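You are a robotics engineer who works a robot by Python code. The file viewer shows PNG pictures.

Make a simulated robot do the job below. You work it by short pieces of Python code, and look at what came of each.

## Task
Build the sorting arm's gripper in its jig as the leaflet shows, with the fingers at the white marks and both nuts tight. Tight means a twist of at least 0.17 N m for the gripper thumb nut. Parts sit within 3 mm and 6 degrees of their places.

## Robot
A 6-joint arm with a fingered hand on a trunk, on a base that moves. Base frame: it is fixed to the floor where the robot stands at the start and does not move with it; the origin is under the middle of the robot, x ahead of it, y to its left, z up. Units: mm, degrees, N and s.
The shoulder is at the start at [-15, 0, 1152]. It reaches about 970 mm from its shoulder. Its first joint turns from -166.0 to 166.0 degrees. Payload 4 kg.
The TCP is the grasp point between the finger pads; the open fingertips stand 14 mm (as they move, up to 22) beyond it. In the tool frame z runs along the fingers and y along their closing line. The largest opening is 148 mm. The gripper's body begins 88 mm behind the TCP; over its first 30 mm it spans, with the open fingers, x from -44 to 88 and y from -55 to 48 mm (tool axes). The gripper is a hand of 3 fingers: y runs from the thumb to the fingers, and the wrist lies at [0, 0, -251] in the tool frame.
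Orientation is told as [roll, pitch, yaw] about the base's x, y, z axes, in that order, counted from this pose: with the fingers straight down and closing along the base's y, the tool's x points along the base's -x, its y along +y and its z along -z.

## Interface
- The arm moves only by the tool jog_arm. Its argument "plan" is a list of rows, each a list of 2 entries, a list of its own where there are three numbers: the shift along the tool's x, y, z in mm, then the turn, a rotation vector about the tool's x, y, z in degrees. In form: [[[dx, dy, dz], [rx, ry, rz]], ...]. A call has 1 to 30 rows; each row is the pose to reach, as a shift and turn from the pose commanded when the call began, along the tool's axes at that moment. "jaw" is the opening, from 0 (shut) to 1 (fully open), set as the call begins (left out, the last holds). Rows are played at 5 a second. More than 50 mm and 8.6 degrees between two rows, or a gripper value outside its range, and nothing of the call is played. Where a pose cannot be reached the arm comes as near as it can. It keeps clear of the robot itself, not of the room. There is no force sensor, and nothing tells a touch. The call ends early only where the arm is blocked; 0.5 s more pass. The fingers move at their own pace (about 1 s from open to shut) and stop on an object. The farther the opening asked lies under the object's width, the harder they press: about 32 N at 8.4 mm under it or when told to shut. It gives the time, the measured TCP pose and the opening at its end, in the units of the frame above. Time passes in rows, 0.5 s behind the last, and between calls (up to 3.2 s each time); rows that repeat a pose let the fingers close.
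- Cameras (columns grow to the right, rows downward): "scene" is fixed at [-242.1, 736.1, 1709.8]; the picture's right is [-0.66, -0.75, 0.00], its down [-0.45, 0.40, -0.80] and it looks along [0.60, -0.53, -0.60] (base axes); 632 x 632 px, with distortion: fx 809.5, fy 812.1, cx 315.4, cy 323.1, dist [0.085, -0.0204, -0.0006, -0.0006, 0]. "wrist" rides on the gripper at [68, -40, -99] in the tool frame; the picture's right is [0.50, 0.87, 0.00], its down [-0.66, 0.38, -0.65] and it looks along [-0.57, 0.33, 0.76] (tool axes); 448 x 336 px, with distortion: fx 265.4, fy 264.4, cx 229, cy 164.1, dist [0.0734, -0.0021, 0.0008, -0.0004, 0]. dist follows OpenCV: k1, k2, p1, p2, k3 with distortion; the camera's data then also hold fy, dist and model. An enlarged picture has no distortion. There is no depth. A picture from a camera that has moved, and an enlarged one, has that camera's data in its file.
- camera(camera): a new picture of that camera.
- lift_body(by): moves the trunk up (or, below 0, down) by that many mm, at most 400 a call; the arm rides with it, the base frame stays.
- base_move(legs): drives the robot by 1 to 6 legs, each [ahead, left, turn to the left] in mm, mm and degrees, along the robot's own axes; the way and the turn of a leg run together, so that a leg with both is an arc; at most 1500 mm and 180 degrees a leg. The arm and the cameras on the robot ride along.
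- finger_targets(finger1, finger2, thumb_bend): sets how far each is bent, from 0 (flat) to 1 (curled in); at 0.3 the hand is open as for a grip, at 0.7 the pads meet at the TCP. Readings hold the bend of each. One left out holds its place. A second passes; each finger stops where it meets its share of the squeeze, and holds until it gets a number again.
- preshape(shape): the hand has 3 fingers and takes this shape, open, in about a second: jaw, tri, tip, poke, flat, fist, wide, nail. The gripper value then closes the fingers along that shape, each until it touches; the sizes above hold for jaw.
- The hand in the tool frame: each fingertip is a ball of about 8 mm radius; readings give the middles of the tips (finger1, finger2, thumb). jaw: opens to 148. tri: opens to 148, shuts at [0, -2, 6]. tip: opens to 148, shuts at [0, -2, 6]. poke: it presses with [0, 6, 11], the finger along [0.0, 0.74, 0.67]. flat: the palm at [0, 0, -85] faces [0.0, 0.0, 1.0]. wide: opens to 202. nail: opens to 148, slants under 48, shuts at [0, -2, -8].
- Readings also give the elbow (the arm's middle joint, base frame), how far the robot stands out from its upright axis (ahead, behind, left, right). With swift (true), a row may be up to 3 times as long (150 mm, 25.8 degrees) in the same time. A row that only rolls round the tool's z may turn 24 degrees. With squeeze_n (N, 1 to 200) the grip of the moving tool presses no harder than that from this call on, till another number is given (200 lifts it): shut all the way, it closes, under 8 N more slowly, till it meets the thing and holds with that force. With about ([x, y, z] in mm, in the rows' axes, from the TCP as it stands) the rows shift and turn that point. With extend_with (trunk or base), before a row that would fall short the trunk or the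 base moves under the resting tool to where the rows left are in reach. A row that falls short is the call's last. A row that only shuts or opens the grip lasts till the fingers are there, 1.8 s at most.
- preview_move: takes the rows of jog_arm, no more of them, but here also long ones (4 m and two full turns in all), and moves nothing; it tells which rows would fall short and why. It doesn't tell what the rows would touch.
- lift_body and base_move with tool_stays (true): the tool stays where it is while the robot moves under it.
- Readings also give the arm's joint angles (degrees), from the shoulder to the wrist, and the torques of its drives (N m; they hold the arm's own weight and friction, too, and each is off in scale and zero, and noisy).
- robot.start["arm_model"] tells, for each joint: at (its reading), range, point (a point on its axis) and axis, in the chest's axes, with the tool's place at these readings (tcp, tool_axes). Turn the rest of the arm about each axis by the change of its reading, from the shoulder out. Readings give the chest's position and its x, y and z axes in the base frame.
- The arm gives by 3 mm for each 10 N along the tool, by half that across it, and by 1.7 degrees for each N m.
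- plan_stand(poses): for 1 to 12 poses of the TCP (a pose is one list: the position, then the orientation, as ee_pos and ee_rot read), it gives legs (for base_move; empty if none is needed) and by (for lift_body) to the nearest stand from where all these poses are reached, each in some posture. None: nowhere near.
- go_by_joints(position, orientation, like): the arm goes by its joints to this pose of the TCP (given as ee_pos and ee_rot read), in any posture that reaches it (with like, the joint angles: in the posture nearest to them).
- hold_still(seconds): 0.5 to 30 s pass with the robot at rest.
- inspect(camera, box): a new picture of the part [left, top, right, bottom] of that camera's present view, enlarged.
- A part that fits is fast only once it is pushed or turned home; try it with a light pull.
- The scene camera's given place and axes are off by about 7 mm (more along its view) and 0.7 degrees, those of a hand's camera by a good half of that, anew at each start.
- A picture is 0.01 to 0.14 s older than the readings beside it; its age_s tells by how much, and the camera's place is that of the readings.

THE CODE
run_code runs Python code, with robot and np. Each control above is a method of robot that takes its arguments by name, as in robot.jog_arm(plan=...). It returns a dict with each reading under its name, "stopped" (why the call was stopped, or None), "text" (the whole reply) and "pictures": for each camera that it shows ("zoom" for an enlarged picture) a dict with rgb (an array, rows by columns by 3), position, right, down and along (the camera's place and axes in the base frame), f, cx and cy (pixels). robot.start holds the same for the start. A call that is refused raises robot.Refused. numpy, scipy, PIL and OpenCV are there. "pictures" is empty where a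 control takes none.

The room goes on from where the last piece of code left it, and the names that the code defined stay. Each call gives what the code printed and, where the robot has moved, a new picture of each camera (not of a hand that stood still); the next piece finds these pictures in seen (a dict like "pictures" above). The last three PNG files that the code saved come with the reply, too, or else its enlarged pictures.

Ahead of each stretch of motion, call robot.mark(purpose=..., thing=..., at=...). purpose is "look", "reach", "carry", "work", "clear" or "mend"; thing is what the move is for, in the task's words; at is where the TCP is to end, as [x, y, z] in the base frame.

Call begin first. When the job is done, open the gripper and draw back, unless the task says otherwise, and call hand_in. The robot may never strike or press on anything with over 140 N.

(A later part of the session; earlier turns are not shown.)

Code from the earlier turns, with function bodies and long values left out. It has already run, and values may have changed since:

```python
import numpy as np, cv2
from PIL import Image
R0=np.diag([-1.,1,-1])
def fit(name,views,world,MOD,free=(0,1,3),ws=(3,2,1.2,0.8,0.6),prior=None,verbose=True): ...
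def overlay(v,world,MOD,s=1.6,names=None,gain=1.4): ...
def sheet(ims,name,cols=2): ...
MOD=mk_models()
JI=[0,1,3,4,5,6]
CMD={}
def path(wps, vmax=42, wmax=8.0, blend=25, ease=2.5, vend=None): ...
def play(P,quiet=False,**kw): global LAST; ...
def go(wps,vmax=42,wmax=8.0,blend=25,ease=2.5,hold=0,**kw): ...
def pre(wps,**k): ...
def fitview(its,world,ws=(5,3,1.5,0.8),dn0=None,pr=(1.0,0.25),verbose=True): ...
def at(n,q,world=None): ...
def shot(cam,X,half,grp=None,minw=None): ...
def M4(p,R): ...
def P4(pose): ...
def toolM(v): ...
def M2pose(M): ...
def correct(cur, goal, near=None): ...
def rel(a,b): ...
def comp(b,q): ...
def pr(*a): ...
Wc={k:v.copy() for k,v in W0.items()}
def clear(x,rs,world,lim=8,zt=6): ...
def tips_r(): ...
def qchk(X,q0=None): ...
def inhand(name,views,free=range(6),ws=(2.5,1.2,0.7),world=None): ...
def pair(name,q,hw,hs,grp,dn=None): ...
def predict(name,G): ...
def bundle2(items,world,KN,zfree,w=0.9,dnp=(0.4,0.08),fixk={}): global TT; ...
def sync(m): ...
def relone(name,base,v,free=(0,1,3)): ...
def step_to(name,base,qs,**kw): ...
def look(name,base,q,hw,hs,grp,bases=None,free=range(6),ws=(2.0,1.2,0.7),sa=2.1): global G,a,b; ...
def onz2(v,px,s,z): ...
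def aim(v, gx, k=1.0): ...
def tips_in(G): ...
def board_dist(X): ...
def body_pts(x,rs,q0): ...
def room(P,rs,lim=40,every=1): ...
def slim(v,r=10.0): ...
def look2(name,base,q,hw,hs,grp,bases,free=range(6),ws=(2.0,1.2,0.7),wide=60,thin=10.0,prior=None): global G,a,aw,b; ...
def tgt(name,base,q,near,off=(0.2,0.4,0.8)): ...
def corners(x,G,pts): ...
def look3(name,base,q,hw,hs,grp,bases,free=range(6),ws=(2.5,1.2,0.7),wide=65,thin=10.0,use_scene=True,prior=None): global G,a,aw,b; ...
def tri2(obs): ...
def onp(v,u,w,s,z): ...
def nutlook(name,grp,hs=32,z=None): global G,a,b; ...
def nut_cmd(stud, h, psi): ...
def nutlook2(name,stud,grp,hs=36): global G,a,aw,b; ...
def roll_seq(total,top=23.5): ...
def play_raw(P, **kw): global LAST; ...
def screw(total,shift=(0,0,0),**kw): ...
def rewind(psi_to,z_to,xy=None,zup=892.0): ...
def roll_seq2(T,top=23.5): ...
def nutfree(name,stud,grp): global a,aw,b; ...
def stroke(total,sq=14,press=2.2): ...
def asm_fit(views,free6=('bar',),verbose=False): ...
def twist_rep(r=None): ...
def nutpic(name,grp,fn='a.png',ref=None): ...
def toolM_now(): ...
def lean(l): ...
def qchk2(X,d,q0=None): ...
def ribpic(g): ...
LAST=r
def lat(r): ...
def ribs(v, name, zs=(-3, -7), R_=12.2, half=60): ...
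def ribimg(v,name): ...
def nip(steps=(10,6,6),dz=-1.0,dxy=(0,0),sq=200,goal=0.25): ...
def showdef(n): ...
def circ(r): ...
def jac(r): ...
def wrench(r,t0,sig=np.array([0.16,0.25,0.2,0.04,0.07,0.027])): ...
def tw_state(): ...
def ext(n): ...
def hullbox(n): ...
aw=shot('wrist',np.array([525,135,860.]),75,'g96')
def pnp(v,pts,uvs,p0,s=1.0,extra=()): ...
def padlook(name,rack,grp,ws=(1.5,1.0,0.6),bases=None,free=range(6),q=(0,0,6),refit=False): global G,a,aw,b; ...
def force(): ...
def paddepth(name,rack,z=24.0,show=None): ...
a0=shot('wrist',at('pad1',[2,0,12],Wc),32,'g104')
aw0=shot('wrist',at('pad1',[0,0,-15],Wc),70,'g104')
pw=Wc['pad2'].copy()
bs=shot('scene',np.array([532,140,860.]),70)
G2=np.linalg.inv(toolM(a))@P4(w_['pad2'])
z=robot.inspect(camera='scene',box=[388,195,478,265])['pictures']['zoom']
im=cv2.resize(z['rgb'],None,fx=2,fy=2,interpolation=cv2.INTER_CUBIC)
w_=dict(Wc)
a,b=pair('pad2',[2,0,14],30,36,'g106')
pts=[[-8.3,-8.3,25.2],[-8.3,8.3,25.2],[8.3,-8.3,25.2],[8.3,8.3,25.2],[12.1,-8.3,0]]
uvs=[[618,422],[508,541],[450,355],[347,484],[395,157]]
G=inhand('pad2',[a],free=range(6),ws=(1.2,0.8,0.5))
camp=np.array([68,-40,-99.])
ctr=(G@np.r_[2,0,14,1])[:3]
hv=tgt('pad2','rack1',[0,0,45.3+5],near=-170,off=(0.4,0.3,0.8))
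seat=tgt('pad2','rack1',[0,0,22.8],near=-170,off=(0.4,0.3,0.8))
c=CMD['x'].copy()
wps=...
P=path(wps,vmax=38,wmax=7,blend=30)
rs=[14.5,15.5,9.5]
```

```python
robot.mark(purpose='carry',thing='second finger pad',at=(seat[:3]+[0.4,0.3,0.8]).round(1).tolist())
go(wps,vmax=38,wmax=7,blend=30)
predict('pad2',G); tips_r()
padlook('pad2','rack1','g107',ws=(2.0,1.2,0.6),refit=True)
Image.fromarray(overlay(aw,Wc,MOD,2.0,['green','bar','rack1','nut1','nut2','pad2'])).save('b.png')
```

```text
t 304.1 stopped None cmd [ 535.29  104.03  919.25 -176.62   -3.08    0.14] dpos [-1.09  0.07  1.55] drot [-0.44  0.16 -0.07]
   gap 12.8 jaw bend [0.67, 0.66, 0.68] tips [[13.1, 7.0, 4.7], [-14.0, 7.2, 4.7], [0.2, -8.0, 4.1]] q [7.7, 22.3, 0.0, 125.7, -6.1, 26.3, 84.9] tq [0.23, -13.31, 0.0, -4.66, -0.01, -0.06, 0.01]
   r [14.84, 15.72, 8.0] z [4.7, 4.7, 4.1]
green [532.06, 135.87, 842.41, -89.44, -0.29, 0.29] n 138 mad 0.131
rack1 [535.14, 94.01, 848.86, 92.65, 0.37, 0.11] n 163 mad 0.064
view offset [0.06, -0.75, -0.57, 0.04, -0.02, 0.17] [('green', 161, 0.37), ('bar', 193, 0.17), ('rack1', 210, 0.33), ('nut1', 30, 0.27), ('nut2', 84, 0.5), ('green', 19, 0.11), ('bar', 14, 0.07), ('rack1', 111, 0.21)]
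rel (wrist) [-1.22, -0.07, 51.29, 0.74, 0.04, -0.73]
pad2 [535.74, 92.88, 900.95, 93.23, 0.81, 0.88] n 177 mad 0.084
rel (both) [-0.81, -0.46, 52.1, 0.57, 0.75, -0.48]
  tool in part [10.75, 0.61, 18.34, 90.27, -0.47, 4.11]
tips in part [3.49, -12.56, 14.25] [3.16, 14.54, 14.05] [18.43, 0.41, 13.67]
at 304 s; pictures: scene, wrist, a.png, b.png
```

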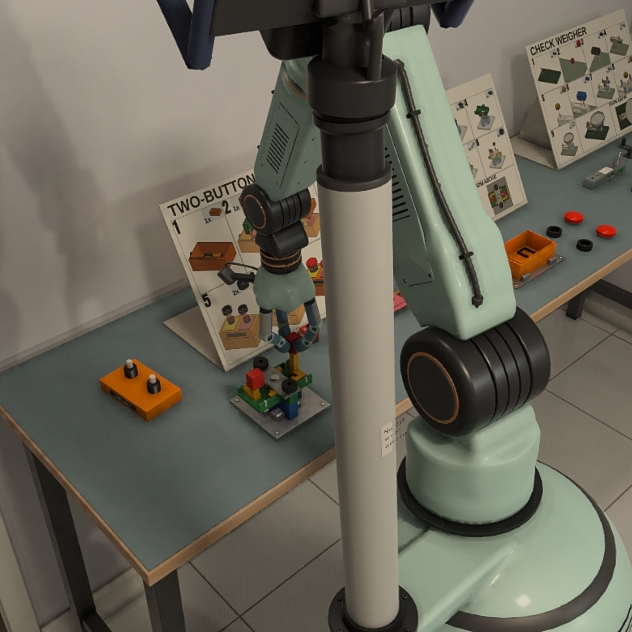

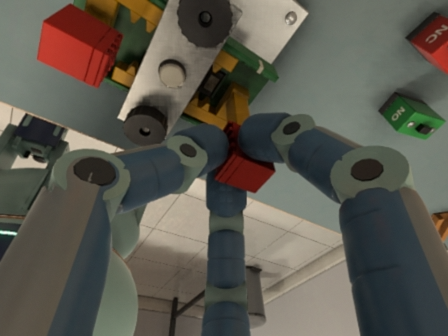

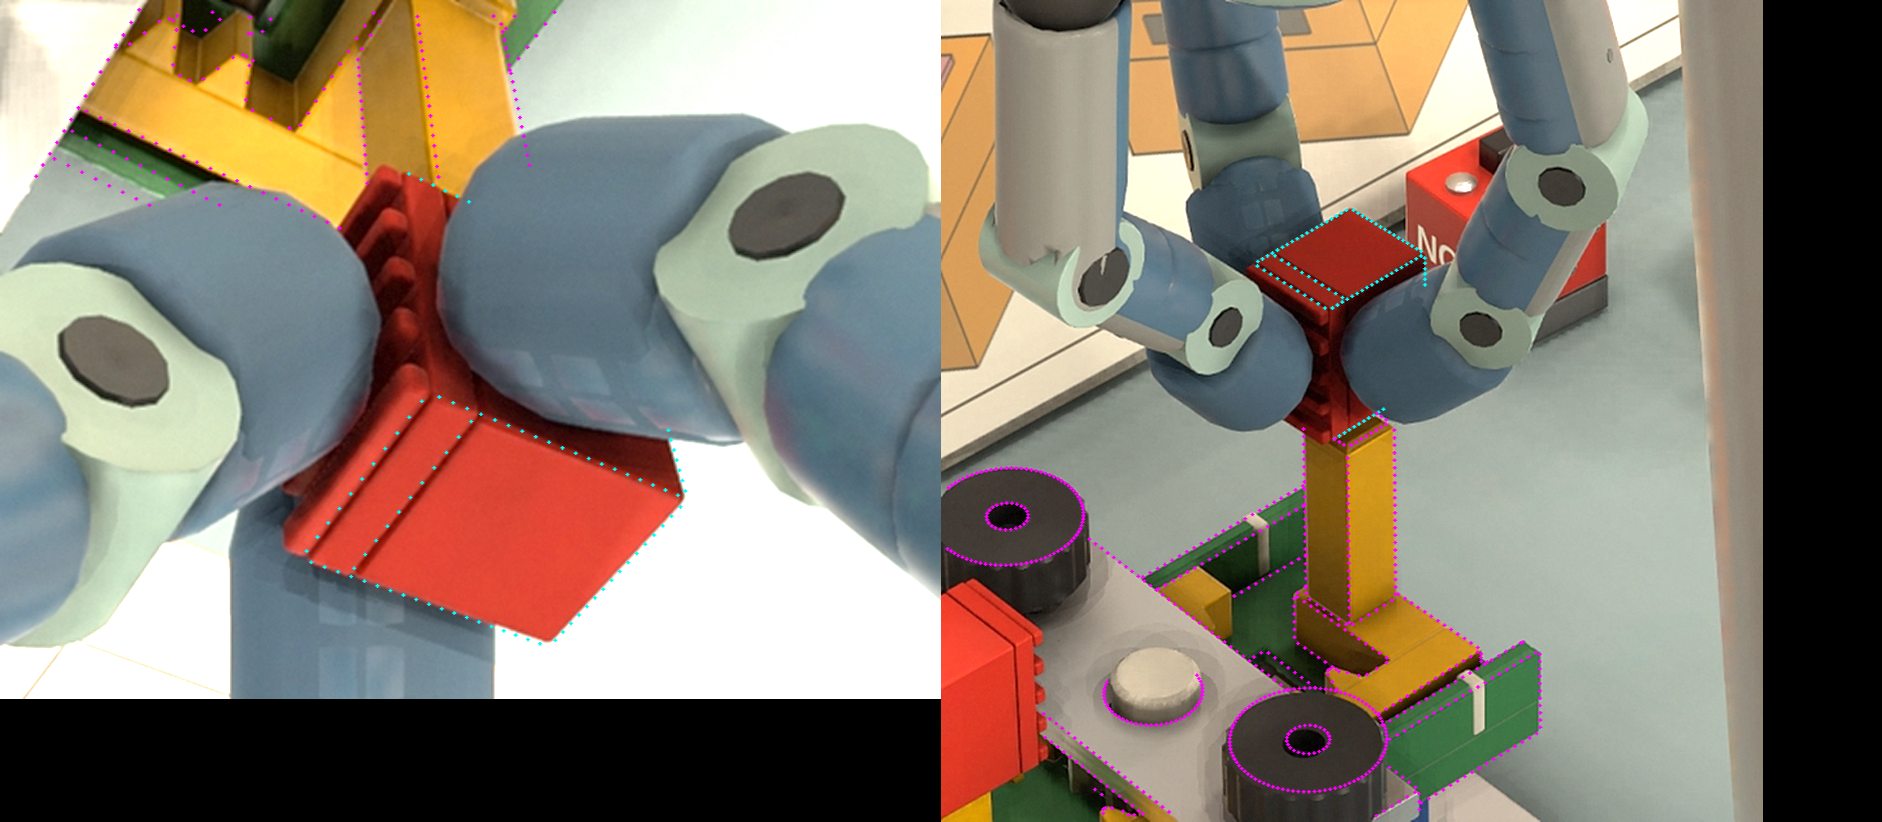

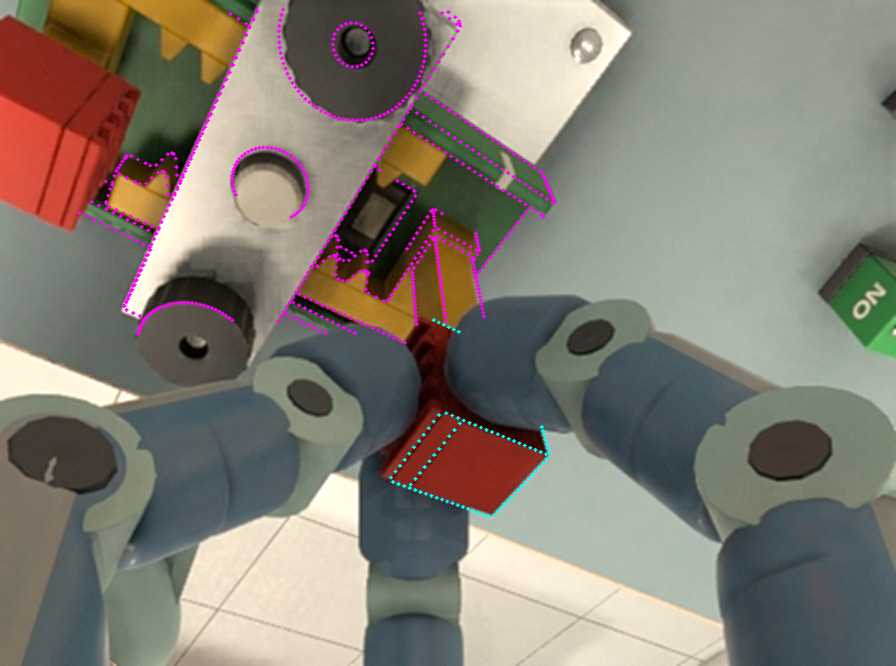

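```python
bw=shot('scene',np.array([532,128,860.]),66); slim(bw,8.8)
Wc['bar'][2]=859.6; Wc['bar'][4:]=0
for it in range(3):
    for n in ('green','bar','rack1','rack2'): fit(n,[bw,b] if it==0 else [bw,b,aw,a],Wc,MOD,free=(0,1,3) if it==0 else (0,1,2,3),ws=(1.5,1.0,0.6),verbose=it==2)
    for n in ('nut1','nut2'): fit(n,[bw],Wc,MOD,free=(0,1),ws=(1.5,1.0,0.6),verbose=it==2)
    dn=fitview([(aw,['green','bar','rack1','rack2','nut2','jig']),(a,['green','rack1'])],Wc,ws=(2.0,1.2,0.7),pr=(1.5,0.15))
fit('pad2',[a,b],Wc,MOD,free=range(6),ws=(1.5,1.0,0.6)); G=np.linalg.inv(toolM(a))@P4(Wc['pad2']); pr('rel (both)',rel(Wc['pad2'],Wc['rack1'])); tips_in(G)
for n in ('rack1','rack2'): pr(n,rel(Wc[n],Wc['green']))
sheet([overlay(a,Wc,MOD,2.1,['pad2','rack1','green','bar'],gain=1.5),overlay(b,Wc,MOD,1.3,['pad2','rack1','green','bar'],gain=1.9)],'a.png')
Image.fromarray(overlay(aw,Wc,MOD,2.0,['green','bar','rack1','rack2','nut1','nut2','pad2','jig'])).save('b.png')
```

```text
view offset [0.8, -0.06, 0.64, -0.26, -0.03, -0.08] [('green', 163, 0.64), ('bar', 214, 0.27), ('rack1', 213, 0.2), ('rack2', 76, 0.18), ('nut2', 84, 0.65), ('jig', 59, 0.48), ('green', 22, 0.12), ('rack1', 114, 0.13)]
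view offset [0.94, -0.05, 1.14, -0.25, 0.05, -0.06] [('green', 179, 0.23), ('bar', 210, 0.18), ('rack1', 224, 0.17), ('rack2', 82, 0.12), ('nut2', 82, 0.6), ('jig', 68, 0.34), ('green', 30, 0.11), ('rack1', 121, 0.21)]
green [532.86, 135.21, 841.67, -89.65, -0.29, 0.29] n 740 mad 0.125
bar [532.91, 136.12, 859.39, -90.42, 0.0, 0.0] n 546 mad 0.121
rack1 [534.95, 94.1, 849.04, 92.59, 0.37, 0.11] n 722 mad 0.103
rack2 [532.74, 177.15, 849.18, -89.56, 0.0, 0.0] n 273 mad 0.09
nut1 [496.73, 135.88, 877.36, 55.11, 0.0, 0.0] n 106 mad 0.04
nut2 [568.1, 135.83, 877.74, 78.24, 0.0, 0.0] n 112 mad 0.036
view offset [0.86, 0.0, 1.25, -0.26, 0.02, -0.03] [('green', 174, 0.22), ('bar', 213, 0.18), ('rack1', 225, 0.17), ('rack2', 81, 0.1), ('nut2', 83, 0.53), ('jig', 68, 0.33), ('green', 30, 0.08), ('rack1', 122, 0.18)]
pad2 [535.39, 92.38, 901.31, 92.9, -0.04, 0.94] n 178 mad 0.108
rel (both) [-1.39, -0.28, 52.28, 0.31, 0.85, 0.37]
tips in part [4.48, -13.66, 15.83] [4.09, 13.43, 15.61] [19.4, -0.66, 15.39]
rack1 [41.16, 1.8, 7.17, -177.75, 0.19, 0.66]
rack2 [-41.9, 0.09, 7.73, 0.1, 0.3, 0.29]
at 304 s; pictures: a.png, b.png
```

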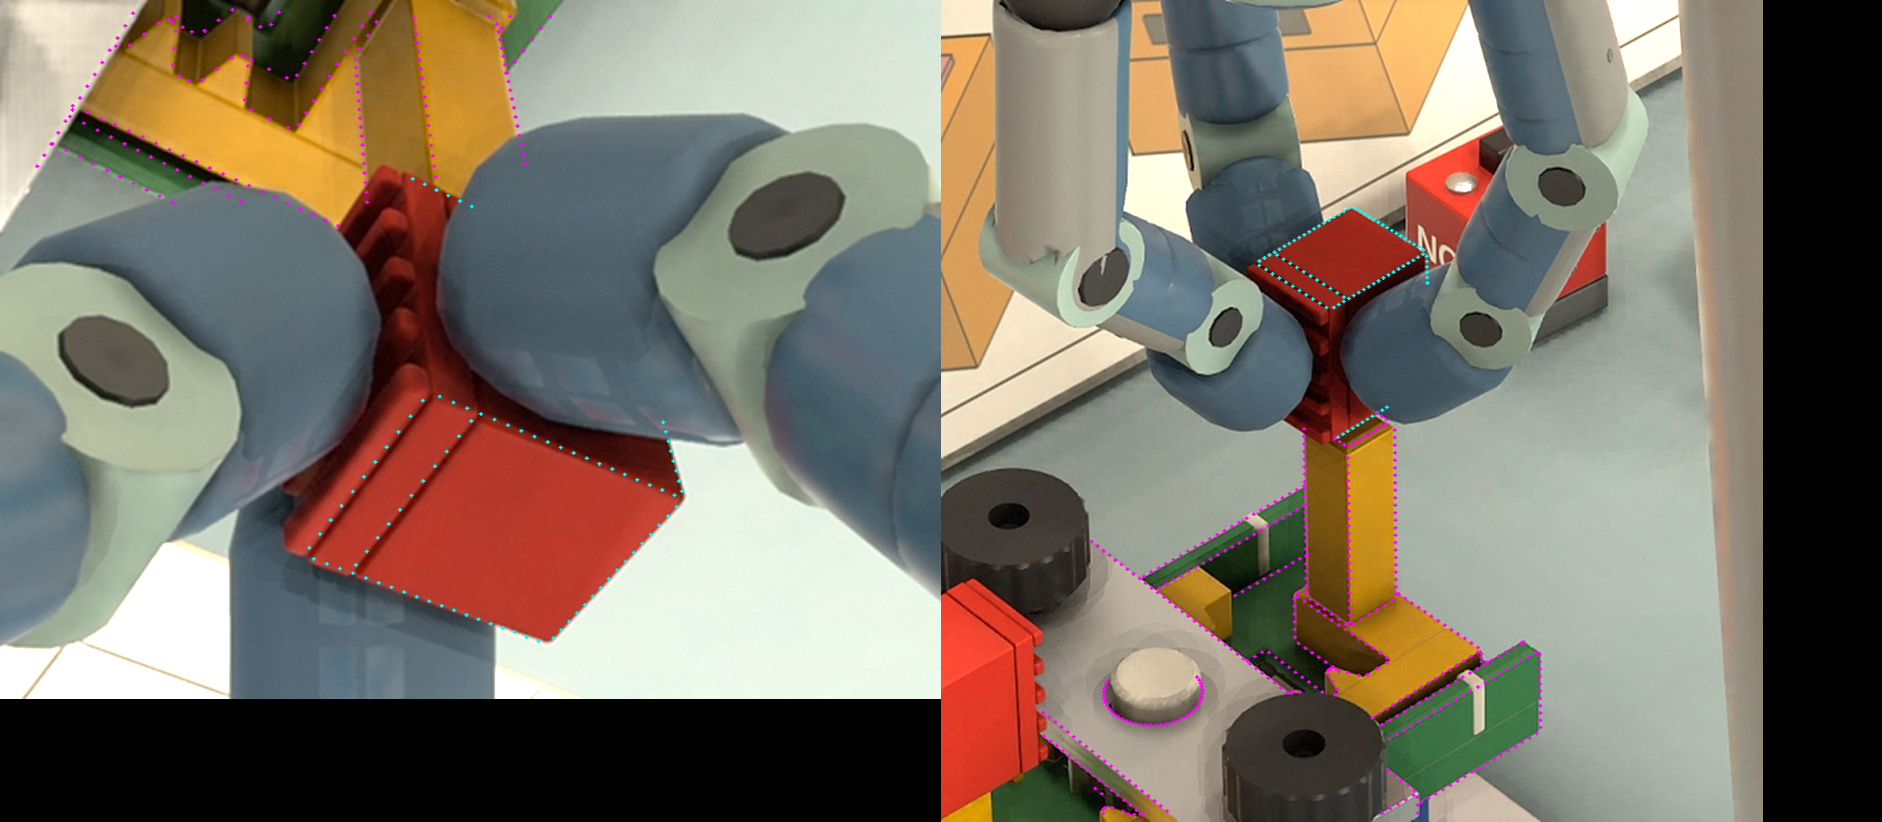

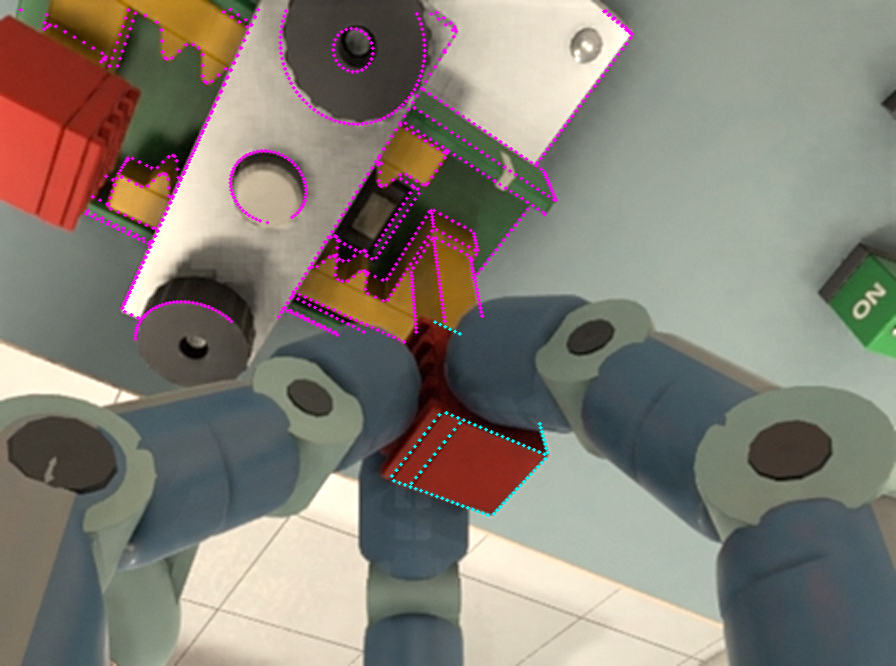

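```python
T0=np.array(LAST['joint torques'])[JI].astype(float)
step_to('pad2','rack1',[[0,0,45.3+2.5],[0,0,45.3-7]],vmax=4,wmax=3); w=force()
padlook('pad2','rack1','g108',refit=True,bases=['green','bar','rack1','rack2','jig']); pr('rack1 in green',rel(Wc['rack1'],Wc['green']))
```

```text
t 305.4 stopped None cmd [ 534.72  105.37  905.36 -176.95   -2.68   -0.68] dpos [1.58 1.23 2.04] drot [-0.49  0.11 -0.26]
   gap 12.4 jaw bend [0.67, 0.67, 0.68] tips [[13.1, 7.0, 4.7], [-14.1, 6.7, 4.8], [0.2, -8.0, 4.1]] q [7.6, 24.0, 0.0, 126.4, -6.0, 23.0, 85.4] tq [0.46, -14.14, 0.0, -4.12, 0.05, -0.08, -0.01]
   F [-0.92, -0.02, 1.51] M [0.09, -0.15, 0.01]
green [533.03, 134.97, 841.67, -89.81, -0.29, 0.29] n 158 mad 0.123
rack1 [536.4, 94.14, 849.04, 93.64, 0.37, 0.11] n 161 mad 0.101
view offset [1.27, -0.52, 1.48, -0.17, -0.05, -0.09] [('green', 165, 0.32), ('bar', 205, 0.14), ('rack1', 174, 0.22), ('rack2', 98, 0.12), ('jig', 58, 0.35), ('green', 28, 0.23), ('bar', 15, 0.51), ('rack1', 116, 0.11)]
rel (wrist) [0.54, -1.11, 39.56, -0.83, -1.02, -0.78]
pad2 [536.66, 93.9, 887.84, 92.58, 0.87, -0.02] n 178 mad 0.06
rel (both) [0.01, -0.19, 38.8, -1.06, -0.16, -0.49]
  tool in part [11.85, -0.67, 19.84, 90.25, -0.47, 4.0]
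tips in part [4.6, -13.83, 15.74] [4.76, 13.37, 15.41] [19.54, -0.87, 15.19]
rack1 in green [40.88, 3.2, 7.18, -176.54, 0.18, 0.66]
at 305 s; pictures: scene, wrist, a.png
```

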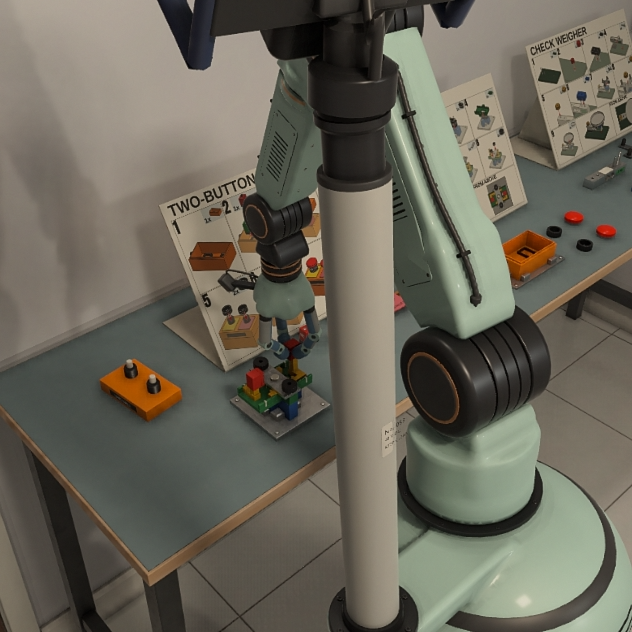

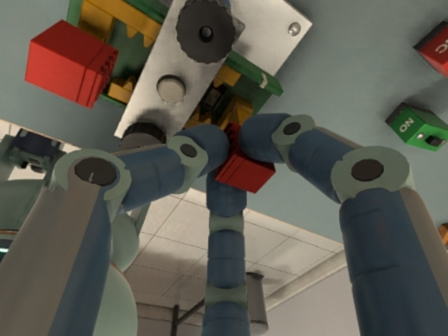

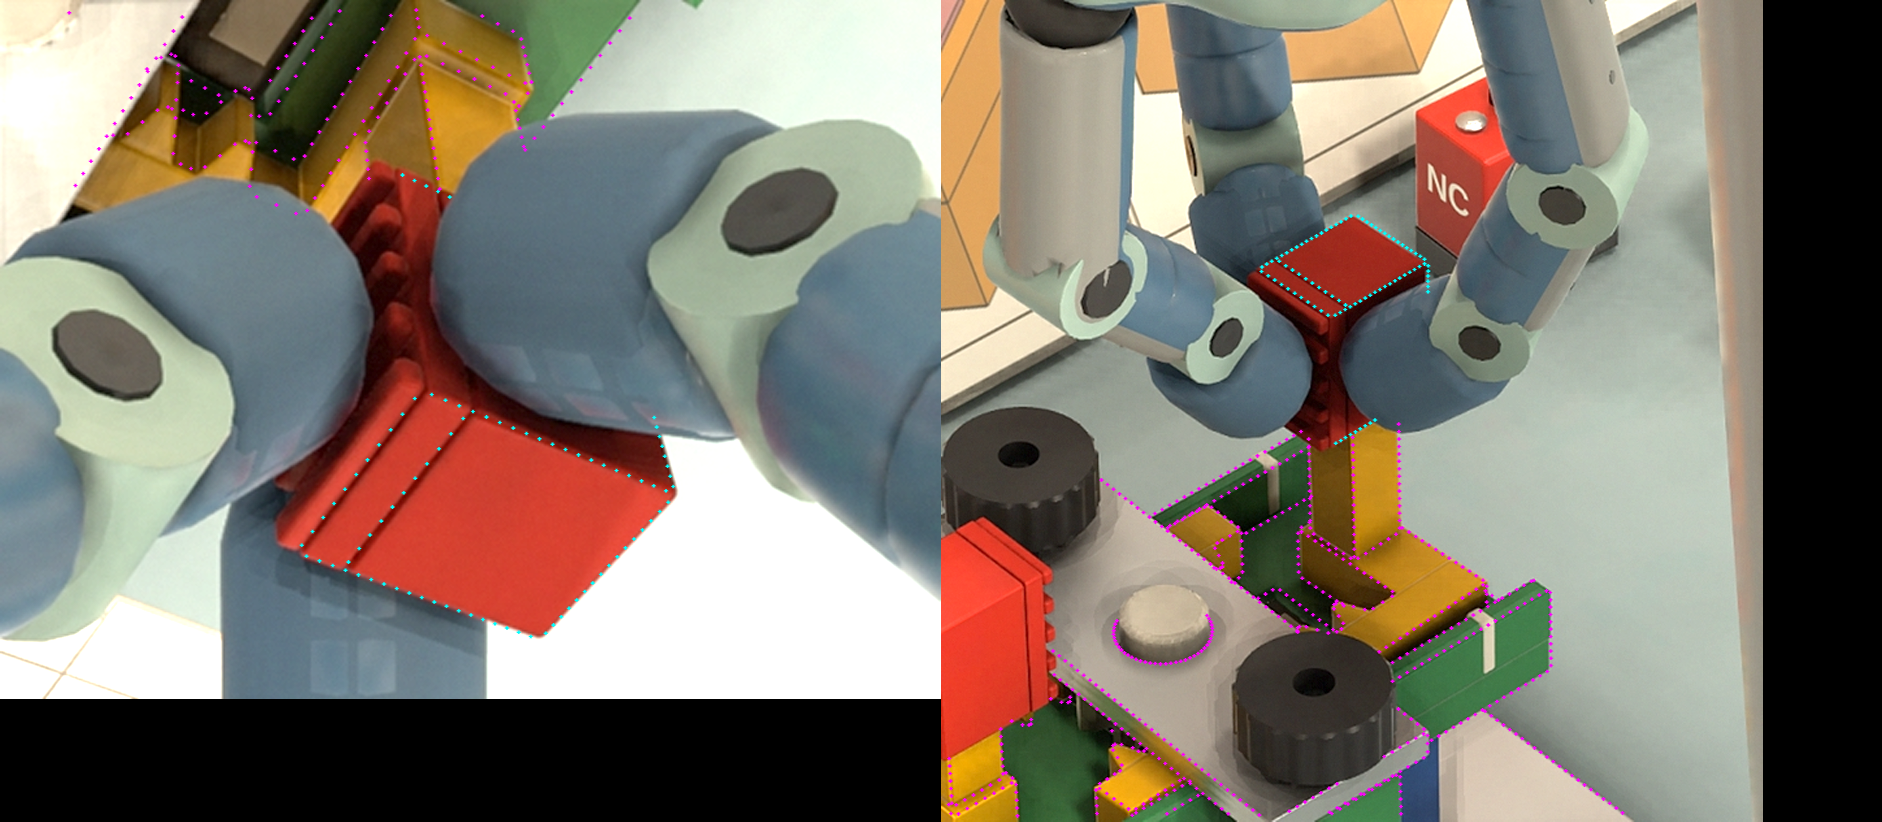

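```python
Wg=Wc['green'].copy(); Wg[4:]=0
def padgoal(u,v,z,yaw=180.0):
    g=comp(Wg,[u,v,0,yaw]); g[2]=Wc['rack1'][2]+z; g[4:]=Wc['rack1'][4:]; return g
x1=correct(Wc['pad2'],padgoal(41.2,2.4,31,181.8)); x2=correct(Wc['pad2'],padgoal(41.7,0.5,23.6,180.2)); pr(x1,x2)
robot.mark(purpose='work',thing='second finger pad',at=(x2[:3]+[0.5,0.3,0]).round(1).tolist())
go([x1,x2],vmax=5,wmax=3,blend=2,ease=1.0); w=force()
predict('pad2',G); p_=Wc['pad2']; Wc['rack1'][:2]=p_[:2]; Wc['rack1'][3]=p_[3]+0.7
b=shot('scene',at('pad2',[0,0,-8],Wc),40); slim(b,8.8); fit('rack1',[b],Wc,MOD,free=(0,1,3),ws=(3,2,1.2,0.6))
padlook('pad2','rack1','g109',refit=True,bases=['green','bar','rack1','rack2','jig']); pr('rack1 in green',rel(Wc['rack1'],Wc['green']))
```

```text
[533.79, 105.42, 897.46, -177.54, -3.19, -0.51] [532.22, 104.96, 890.06, -179.14, -3.21, -0.41]
t 306.7 stopped None cmd [ 532.22  104.96  890.06 -179.14   -3.21   -0.41] dpos [ 1.08 -0.96  1.44] drot [ 0.01 -0.14 -0.07]
   gap 12.4 jaw bend [0.67, 0.67, 0.68] tips [[13.1, 7.0, 4.7], [-13.2, 7.7, 4.9], [0.2, -8.0, 4.1]] q [7.7, 26.1, 0.0, 126.8, -6.7, 20.7, 87.9] tq [-0.25, -13.46, -0.2, -2.94, 0.01, 0.27, 0.01]
   F [-2.45, 1.28, 0.75] M [-0.08, -0.16, 0.03]
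rack1 [533.73, 93.39, 849.04, 90.81, 0.37, 0.11] n 127 mad 0.075
green [533.06, 135.1, 841.67, -89.61, -0.29, 0.29] n 203 mad 0.097
rack1 [533.75, 93.37, 849.04, 90.81, 0.37, 0.11] n 127 mad 0.069
view offset [0.97, 0.43, 1.59, -0.18, -0.09, 0.05] [('green', 162, 0.32), ('bar', 184, 0.19), ('rack1', 104, 0.2), ('rack2', 88, 0.15), ('jig', 54, 0.21), ('green', 31, 0.26), ('bar', 21, 0.35), ('rack1', 58, 0.16)]
rel (wrist) [0.26, -0.41, 24.11, 0.39, -1.19, 0.08]
pad2 [533.43, 93.26, 872.58, 90.77, 0.6, -0.18] n 179 mad 0.1
rel (both) [0.06, 0.37, 23.55, -0.04, -0.29, -0.22]
  tool in part [11.85, -0.52, 19.66, 90.1, -0.34, 3.98]
tips in part [4.56, -13.66, 15.54] [3.8, 12.64, 15.23] [19.54, -0.73, 15.02]
rack1 in green [41.77, 0.37, 7.16, -179.58, 0.19, 0.66]
at 307 s; pictures: scene, wrist, a.png
```

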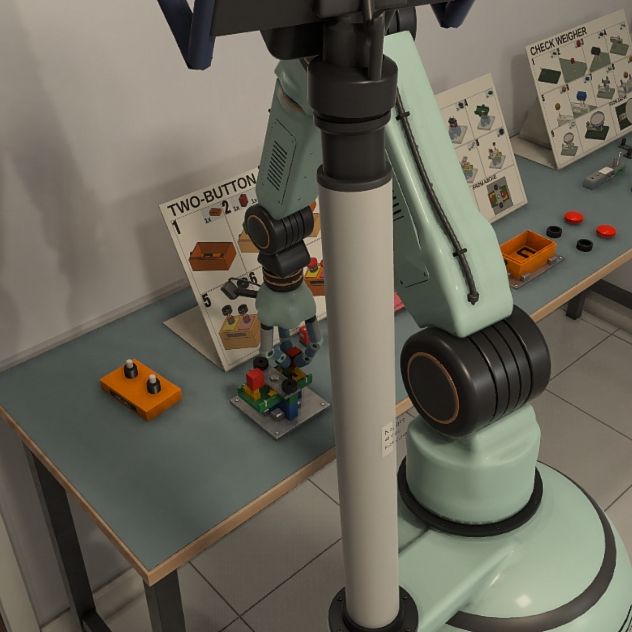

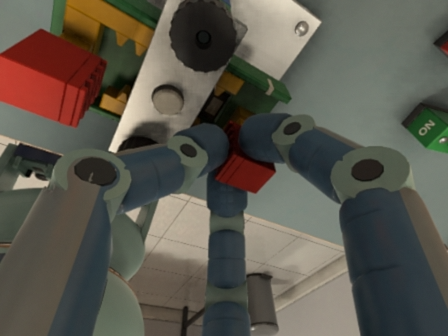

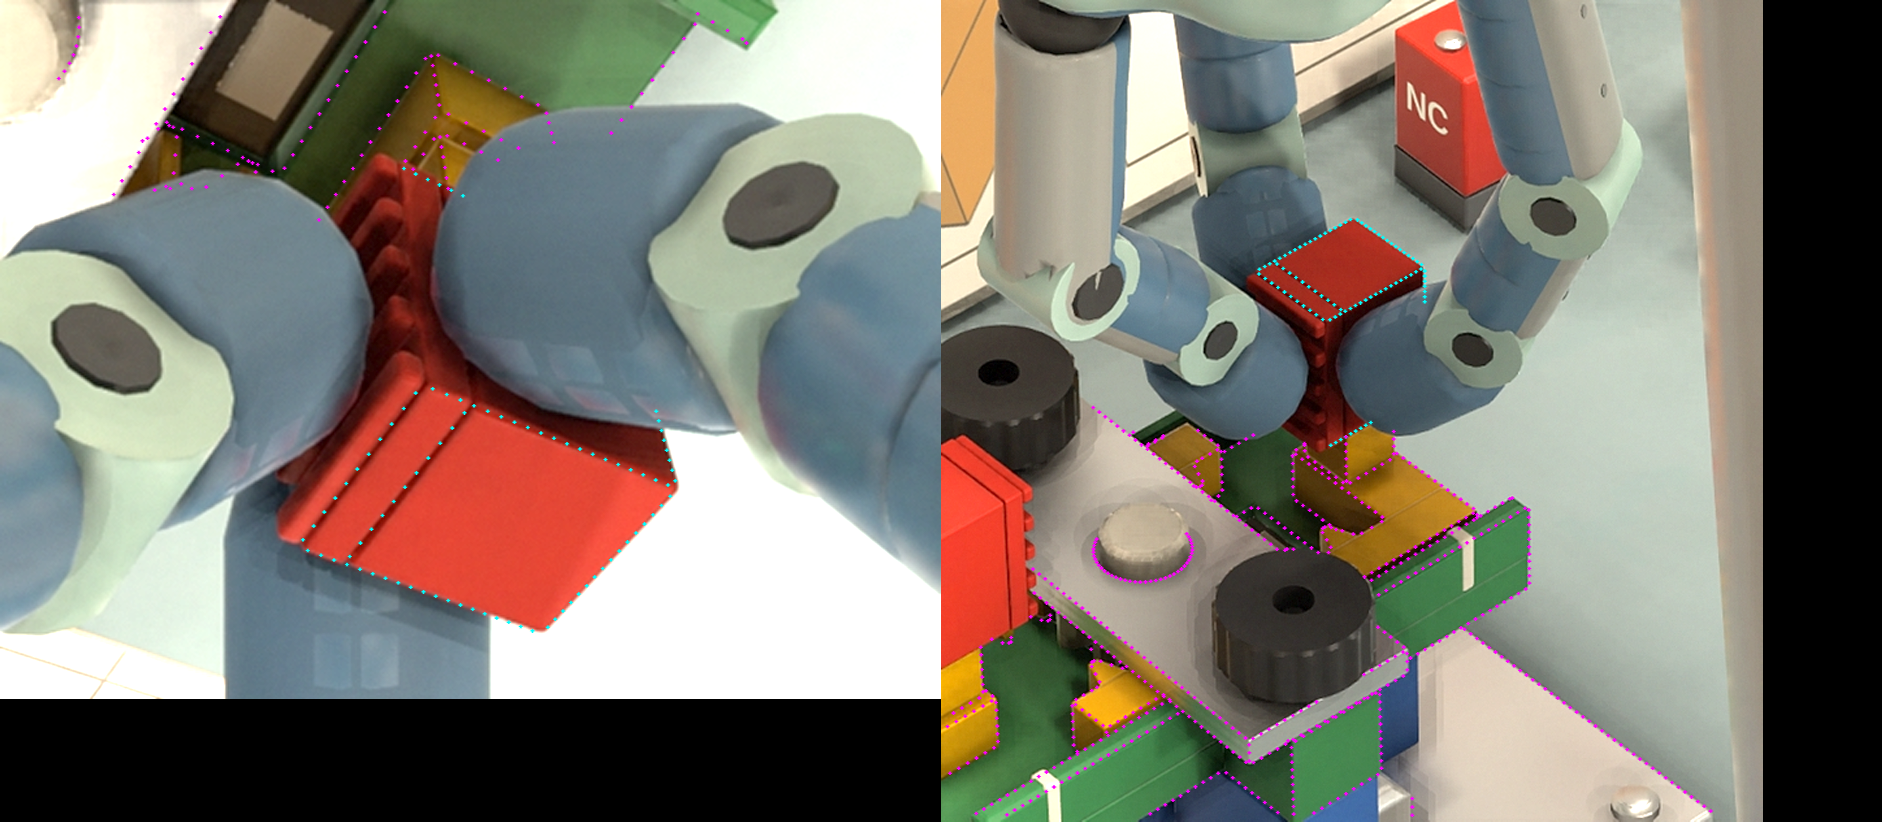

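```python
T0=np.array(LAST['joint torques'])[JI].astype(float)
go([CMD['x']+[0,0,-3.5,0,0,0]],vmax=3.5,blend=0,ease=0); w=force()
predict('pad2',G); padlook('pad2','rack1','g110',refit=True,bases=['green','bar','rack1','rack2','jig'])
bw=shot('scene',np.array([532,135,860.]),70); slim(bw,8.8)
for n in ('green','rack2','blue'): fit(n,[bw],Wc,MOD,free=(0,1,3),ws=(1.5,1.0,0.6))
for n in ('rack1','rack2'): pr(n,rel(Wc[n],Wc['green']))
Image.fromarray(overlay(bw,Wc,MOD,1.4,['green','blue','bar','rack1','rack2','jig','pad2'],gain=1.7)).save('b.png')
c=CMD['x'].copy(); print(clear(c,[25]*3,{k:Wc[k] for k in ('bar','pad1','pad2','green')},lim=15))
```

```text
t 307.3 stopped None cmd [ 532.22  104.96  886.56 -179.14   -3.21   -0.41] dpos [ 1.28 -0.86  4.44] drot [-0.09 -0.14 -0.07]
   gap 12.9 jaw bend [0.67, 0.67, 0.68] tips [[13.1, 7.0, 4.7], [-13.2, 6.7, 4.8], [0.2, -8.0, 4.1]] q [7.6, 26.2, 0.0, 126.7, -7.0, 20.6, 88.2] tq [-0.31, -10.91, -0.09, -2.63, 0.04, 0.07, 0.03]
   F [1.23, -0.17, -6.82] M [-0.01, 0.05, -0.02]
green [533.05, 135.05, 841.67, -89.67, -0.29, 0.29] n 208 mad 0.102
rack1 [533.69, 93.42, 849.04, 90.75, 0.37, 0.11] n 131 mad 0.068
view offset [0.96, 0.56, 2.94, -0.17, -0.12, 0.04] [('green', 167, 0.39), ('bar', 181, 0.2), ('rack1', 100, 0.16), ('rack2', 91, 0.14), ('jig', 54, 0.31), ('green', 39, 0.33), ('bar', 23, 0.32), ('rack1', 49, 0.08)]
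rel (wrist) [0.86, -0.57, 24.58, -0.34, 0.26, -0.05]
pad2 [534.22, 94.38, 873.58, 90.34, 0.92, 0.54] n 137 mad 0.058
rel (both) [1.12, -0.51, 24.53, -0.41, 0.42, -0.56]
  tool in part [11.0, 0.51, 17.96, 90.51, -1.11, 4.35]
tips in part [3.79, -12.73, 14.06] [3.83, 13.56, 13.44] [18.67, 0.3, 13.27]
green [532.87, 135.17, 841.67, -89.66, -0.29, 0.29] n 354 mad 0.104
rack2 [532.73, 177.19, 849.18, -89.5, 0.0, 0.0] n 141 mad 0.128
blue [532.9, 135.42, 809.53, -90.15, -0.24, -0.2] n 110 mad 0.088
rack1 [41.8, 0.53, 7.16, -179.59, 0.19, 0.66]
rack2 [-41.98, 0.07, 7.73, 0.16, 0.3, 0.29]
[('f1', {'pad2': 3.5}), ('f2', {'pad2': 7.2, 'green': 14.7}), ('th', {'bar': 6.9, 'pad1': 7.1, 'pad2': 13.8, 'green': 14.5})]
at 307 s; pictures: scene, wrist, a.png, b.png
```

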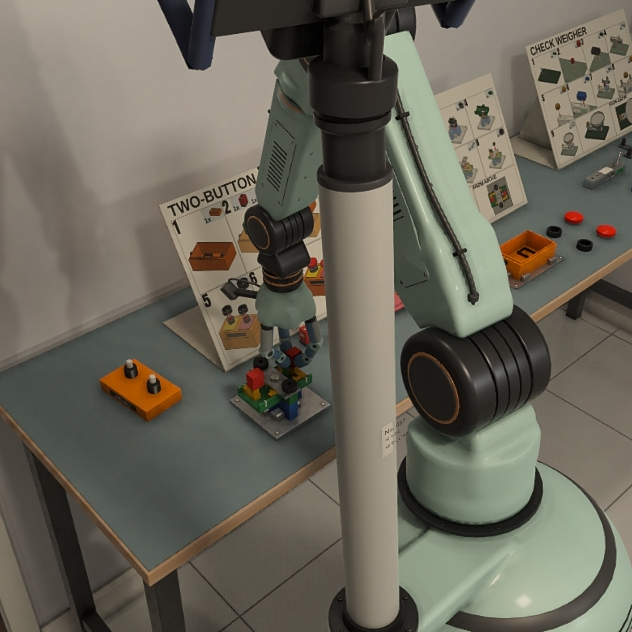

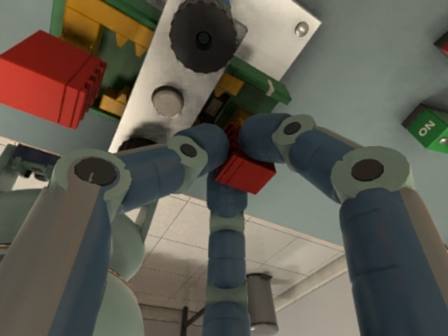

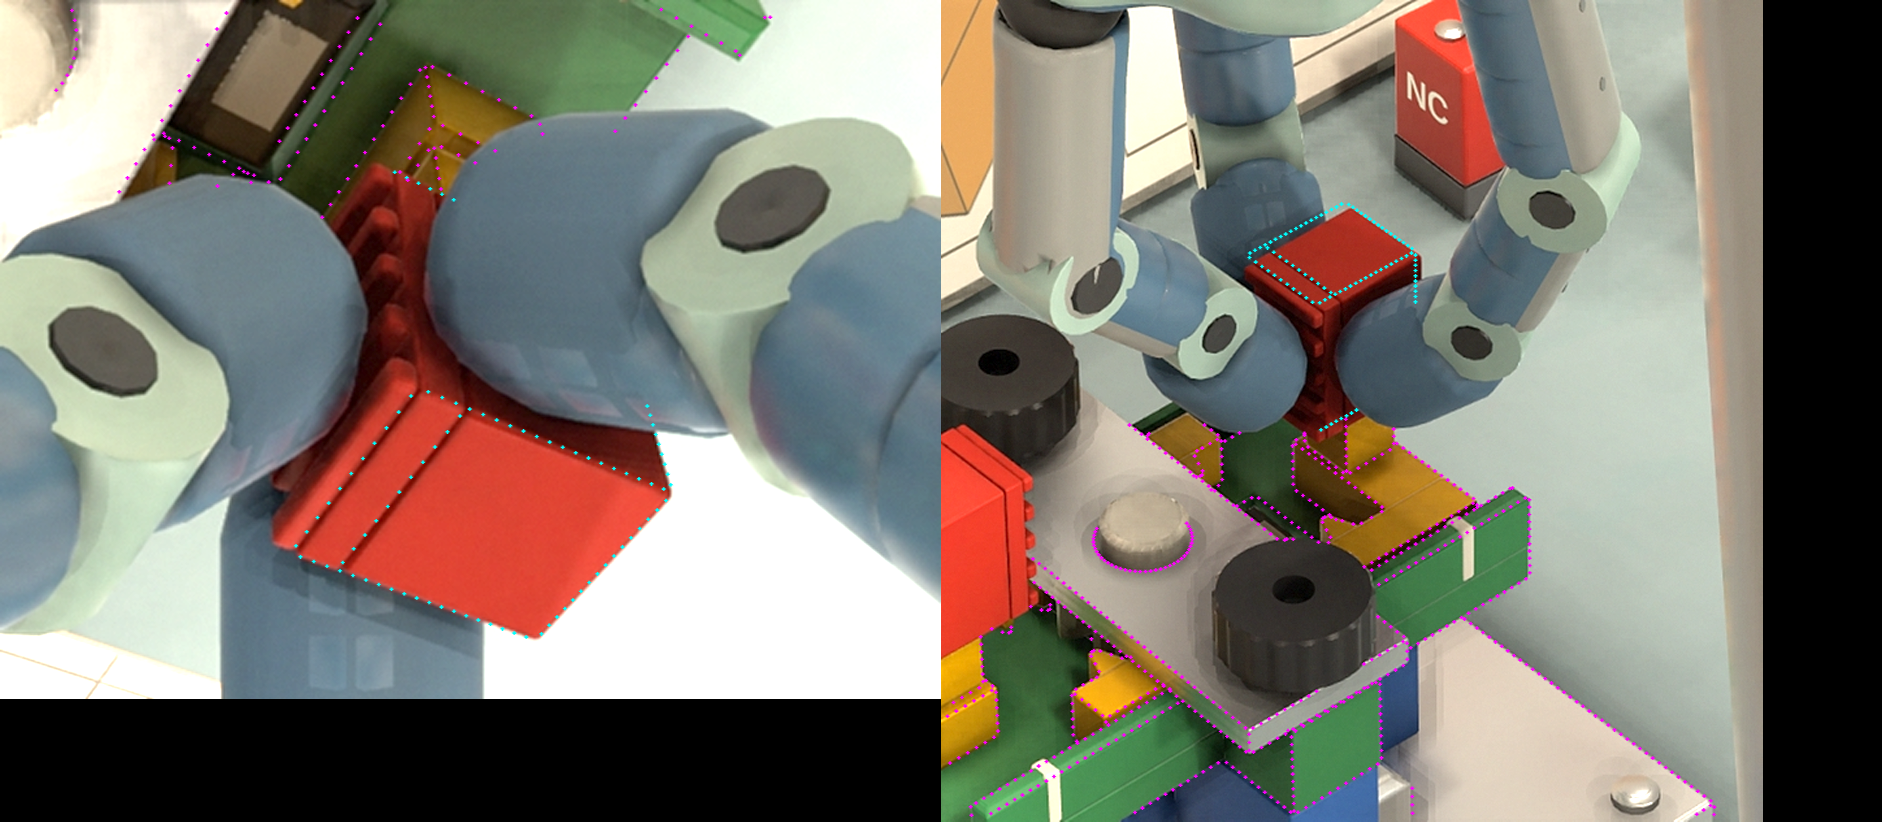

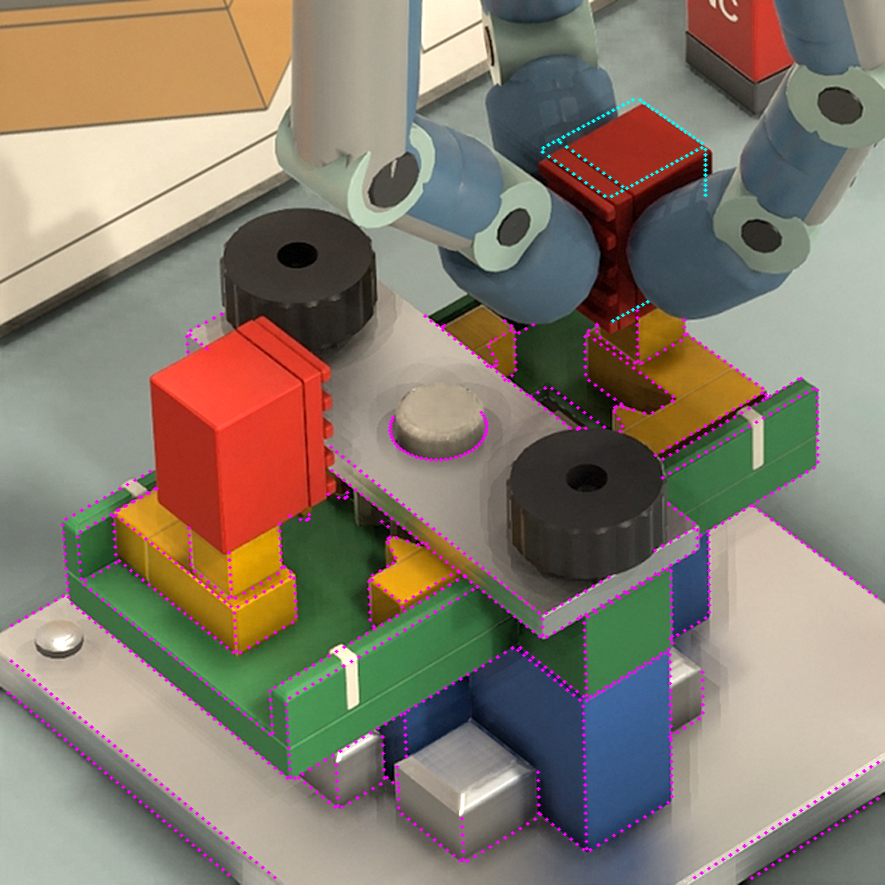

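```python
robot.mark(purpose='clear',thing='second finger pad',at=[533,108,945])
play([CMD['x']+[0,0,2.8,0,0,0]])
c=CMD['x'].copy()
P=[c.copy()]+path([c+[0,1.2,24,0,0,0],np.r_[c[0],c[1]+3,945,c[3],0,0]],vmax=30,blend=8,ease=2.0)
play(P,jaw=0.225); tips_r()
bw=shot('scene',np.array([532,135,858.]),72); aw=shot('wrist',np.array([533,130,865.]),75,'g111'); slim(bw,10); slim(aw,10.5)
Wc['pad2']=comp(Wc['rack1'],[0,0,22.8]); Wc['pad1']=comp(Wc['rack2'],[0,0,22.8])
names=['jig','blue','green','bar','rack1','rack2','pad1','pad2','nut1','nut2']
for n in names[1:8]: fit(n,[bw],Wc,MOD,free=(0,1,3),ws=(1.5,1.0,0.6))
for n in names[8:]: fit(n,[bw],Wc,MOD,free=(0,1),ws=(1.5,1.0,0.6))
fitview([(aw,names[:6])],Wc,ws=(2.5,1.2,0.7),pr=(1.5,0.15))
for n in names[1:]: pr(n,'in jig',rel(Wc[n],Wc['jig']))
Image.fromarray(overlay(bw,Wc,MOD,1.5,names,gain=1.7)).save('a.png'); Image.fromarray(overlay(aw,Wc,MOD,2.2,names,gain=1.4)).save('b.png')
```

```text
t 307.8 stopped None cmd [ 532.22  104.96  889.36 -179.14   -3.21   -0.41] dpos [ 1.18 -0.96  2.34] drot [-0.09 -0.14 -0.07]
   gap 13.4 jaw bend [0.67, 0.67, 0.68] tips [[13.1, 7.0, 4.7], [-13.2, 6.7, 4.8], [0.2, -8.0, 4.1]] q [7.7, 26.0, 0.0, 126.7, -6.9, 20.8, 88.1] tq [0.47, -13.04, -0.06, -3.8, 0.12, -0.06, -0.03]
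t 310.0 stopped None cmd [ 532.22  107.96  945.   -179.14    0.      0.  ] dpos [0.88 0.14 2.2 ] drot [-0.2  -0.   -0.26]
   gap 33.2 jaw bend [0.61, 0.61, 0.61] tips [[21.0, 11.9, 5.5], [-21.0, 12.3, 5.5], [0.2, -24.4, 5.4]] q [9.2, 18.5, 0.0, 125.7, 1.3, 30.2, 79.3] tq [-0.11, -12.53, -0.13, -5.19, 0.04, 0.11, -0.02]
   r [24.14, 24.34, 24.4] z [5.5, 5.5, 5.4]
blue [532.89, 135.43, 809.53, -90.16, -0.24, -0.2] n 110 mad 0.09
green [532.85, 135.21, 841.67, -89.64, -0.29, 0.29] n 390 mad 0.111
bar [532.85, 136.16, 859.39, -90.55, 0.0, 0.0] n 199 mad 0.085
rack1 [533.37, 93.09, 849.04, 90.63, 0.37, 0.11] n 131 mad 0.079
rack2 [532.68, 177.23, 849.18, -89.47, 0.0, 0.0] n 148 mad 0.107
pad1 [532.96, 177.14, 871.98, -90.46, 0.0, 0.0] n 159 mad 0.063
pad2 [533.67, 92.82, 871.84, 91.25, 0.37, 0.11] n 113 mad 0.123
nut1 [496.69, 135.91, 877.36, 55.11, 0.0, 0.0] n 109 mad 0.047
nut2 [568.08, 135.86, 877.74, 78.24, 0.0, 0.0] n 108 mad 0.034
view offset [0.43, 0.3, 1.55, -0.16, 0.1, -0.07] [('jig', 96, 0.08), ('green', 203, 0.26), ('bar', 211, 0.2), ('rack1', 144, 0.21), ('rack2', 78, 0.14)]
blue in jig [-0.07, 0.4, 0.7, -0.73, 0.2, -0.24]
green in jig [0.15, 0.37, 32.84, -0.21, -0.3, -0.29]
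bar in jig [-0.8, 0.37, 50.56, -1.12, 0.0, 0.0]
rack1 in jig [42.28, 0.47, 40.21, -179.93, -0.11, 0.37]
rack2 in jig [-41.86, 0.61, 40.36, -0.04, 0.0, 0.0]
pad1 in jig [-41.78, 0.89, 63.16, -1.03, 0.0, 0.0]
pad2 in jig [42.55, 0.77, 63.01, -179.31, -0.11, 0.37]
nut1 in jig [-0.9, -35.79, 68.53, 144.54, 0.0, 0.0]
nut2 in jig [-0.14, 35.6, 68.91, 167.68, 0.0, 0.0]
at 310 s; pictures: scene, wrist, a.png, b.png
```

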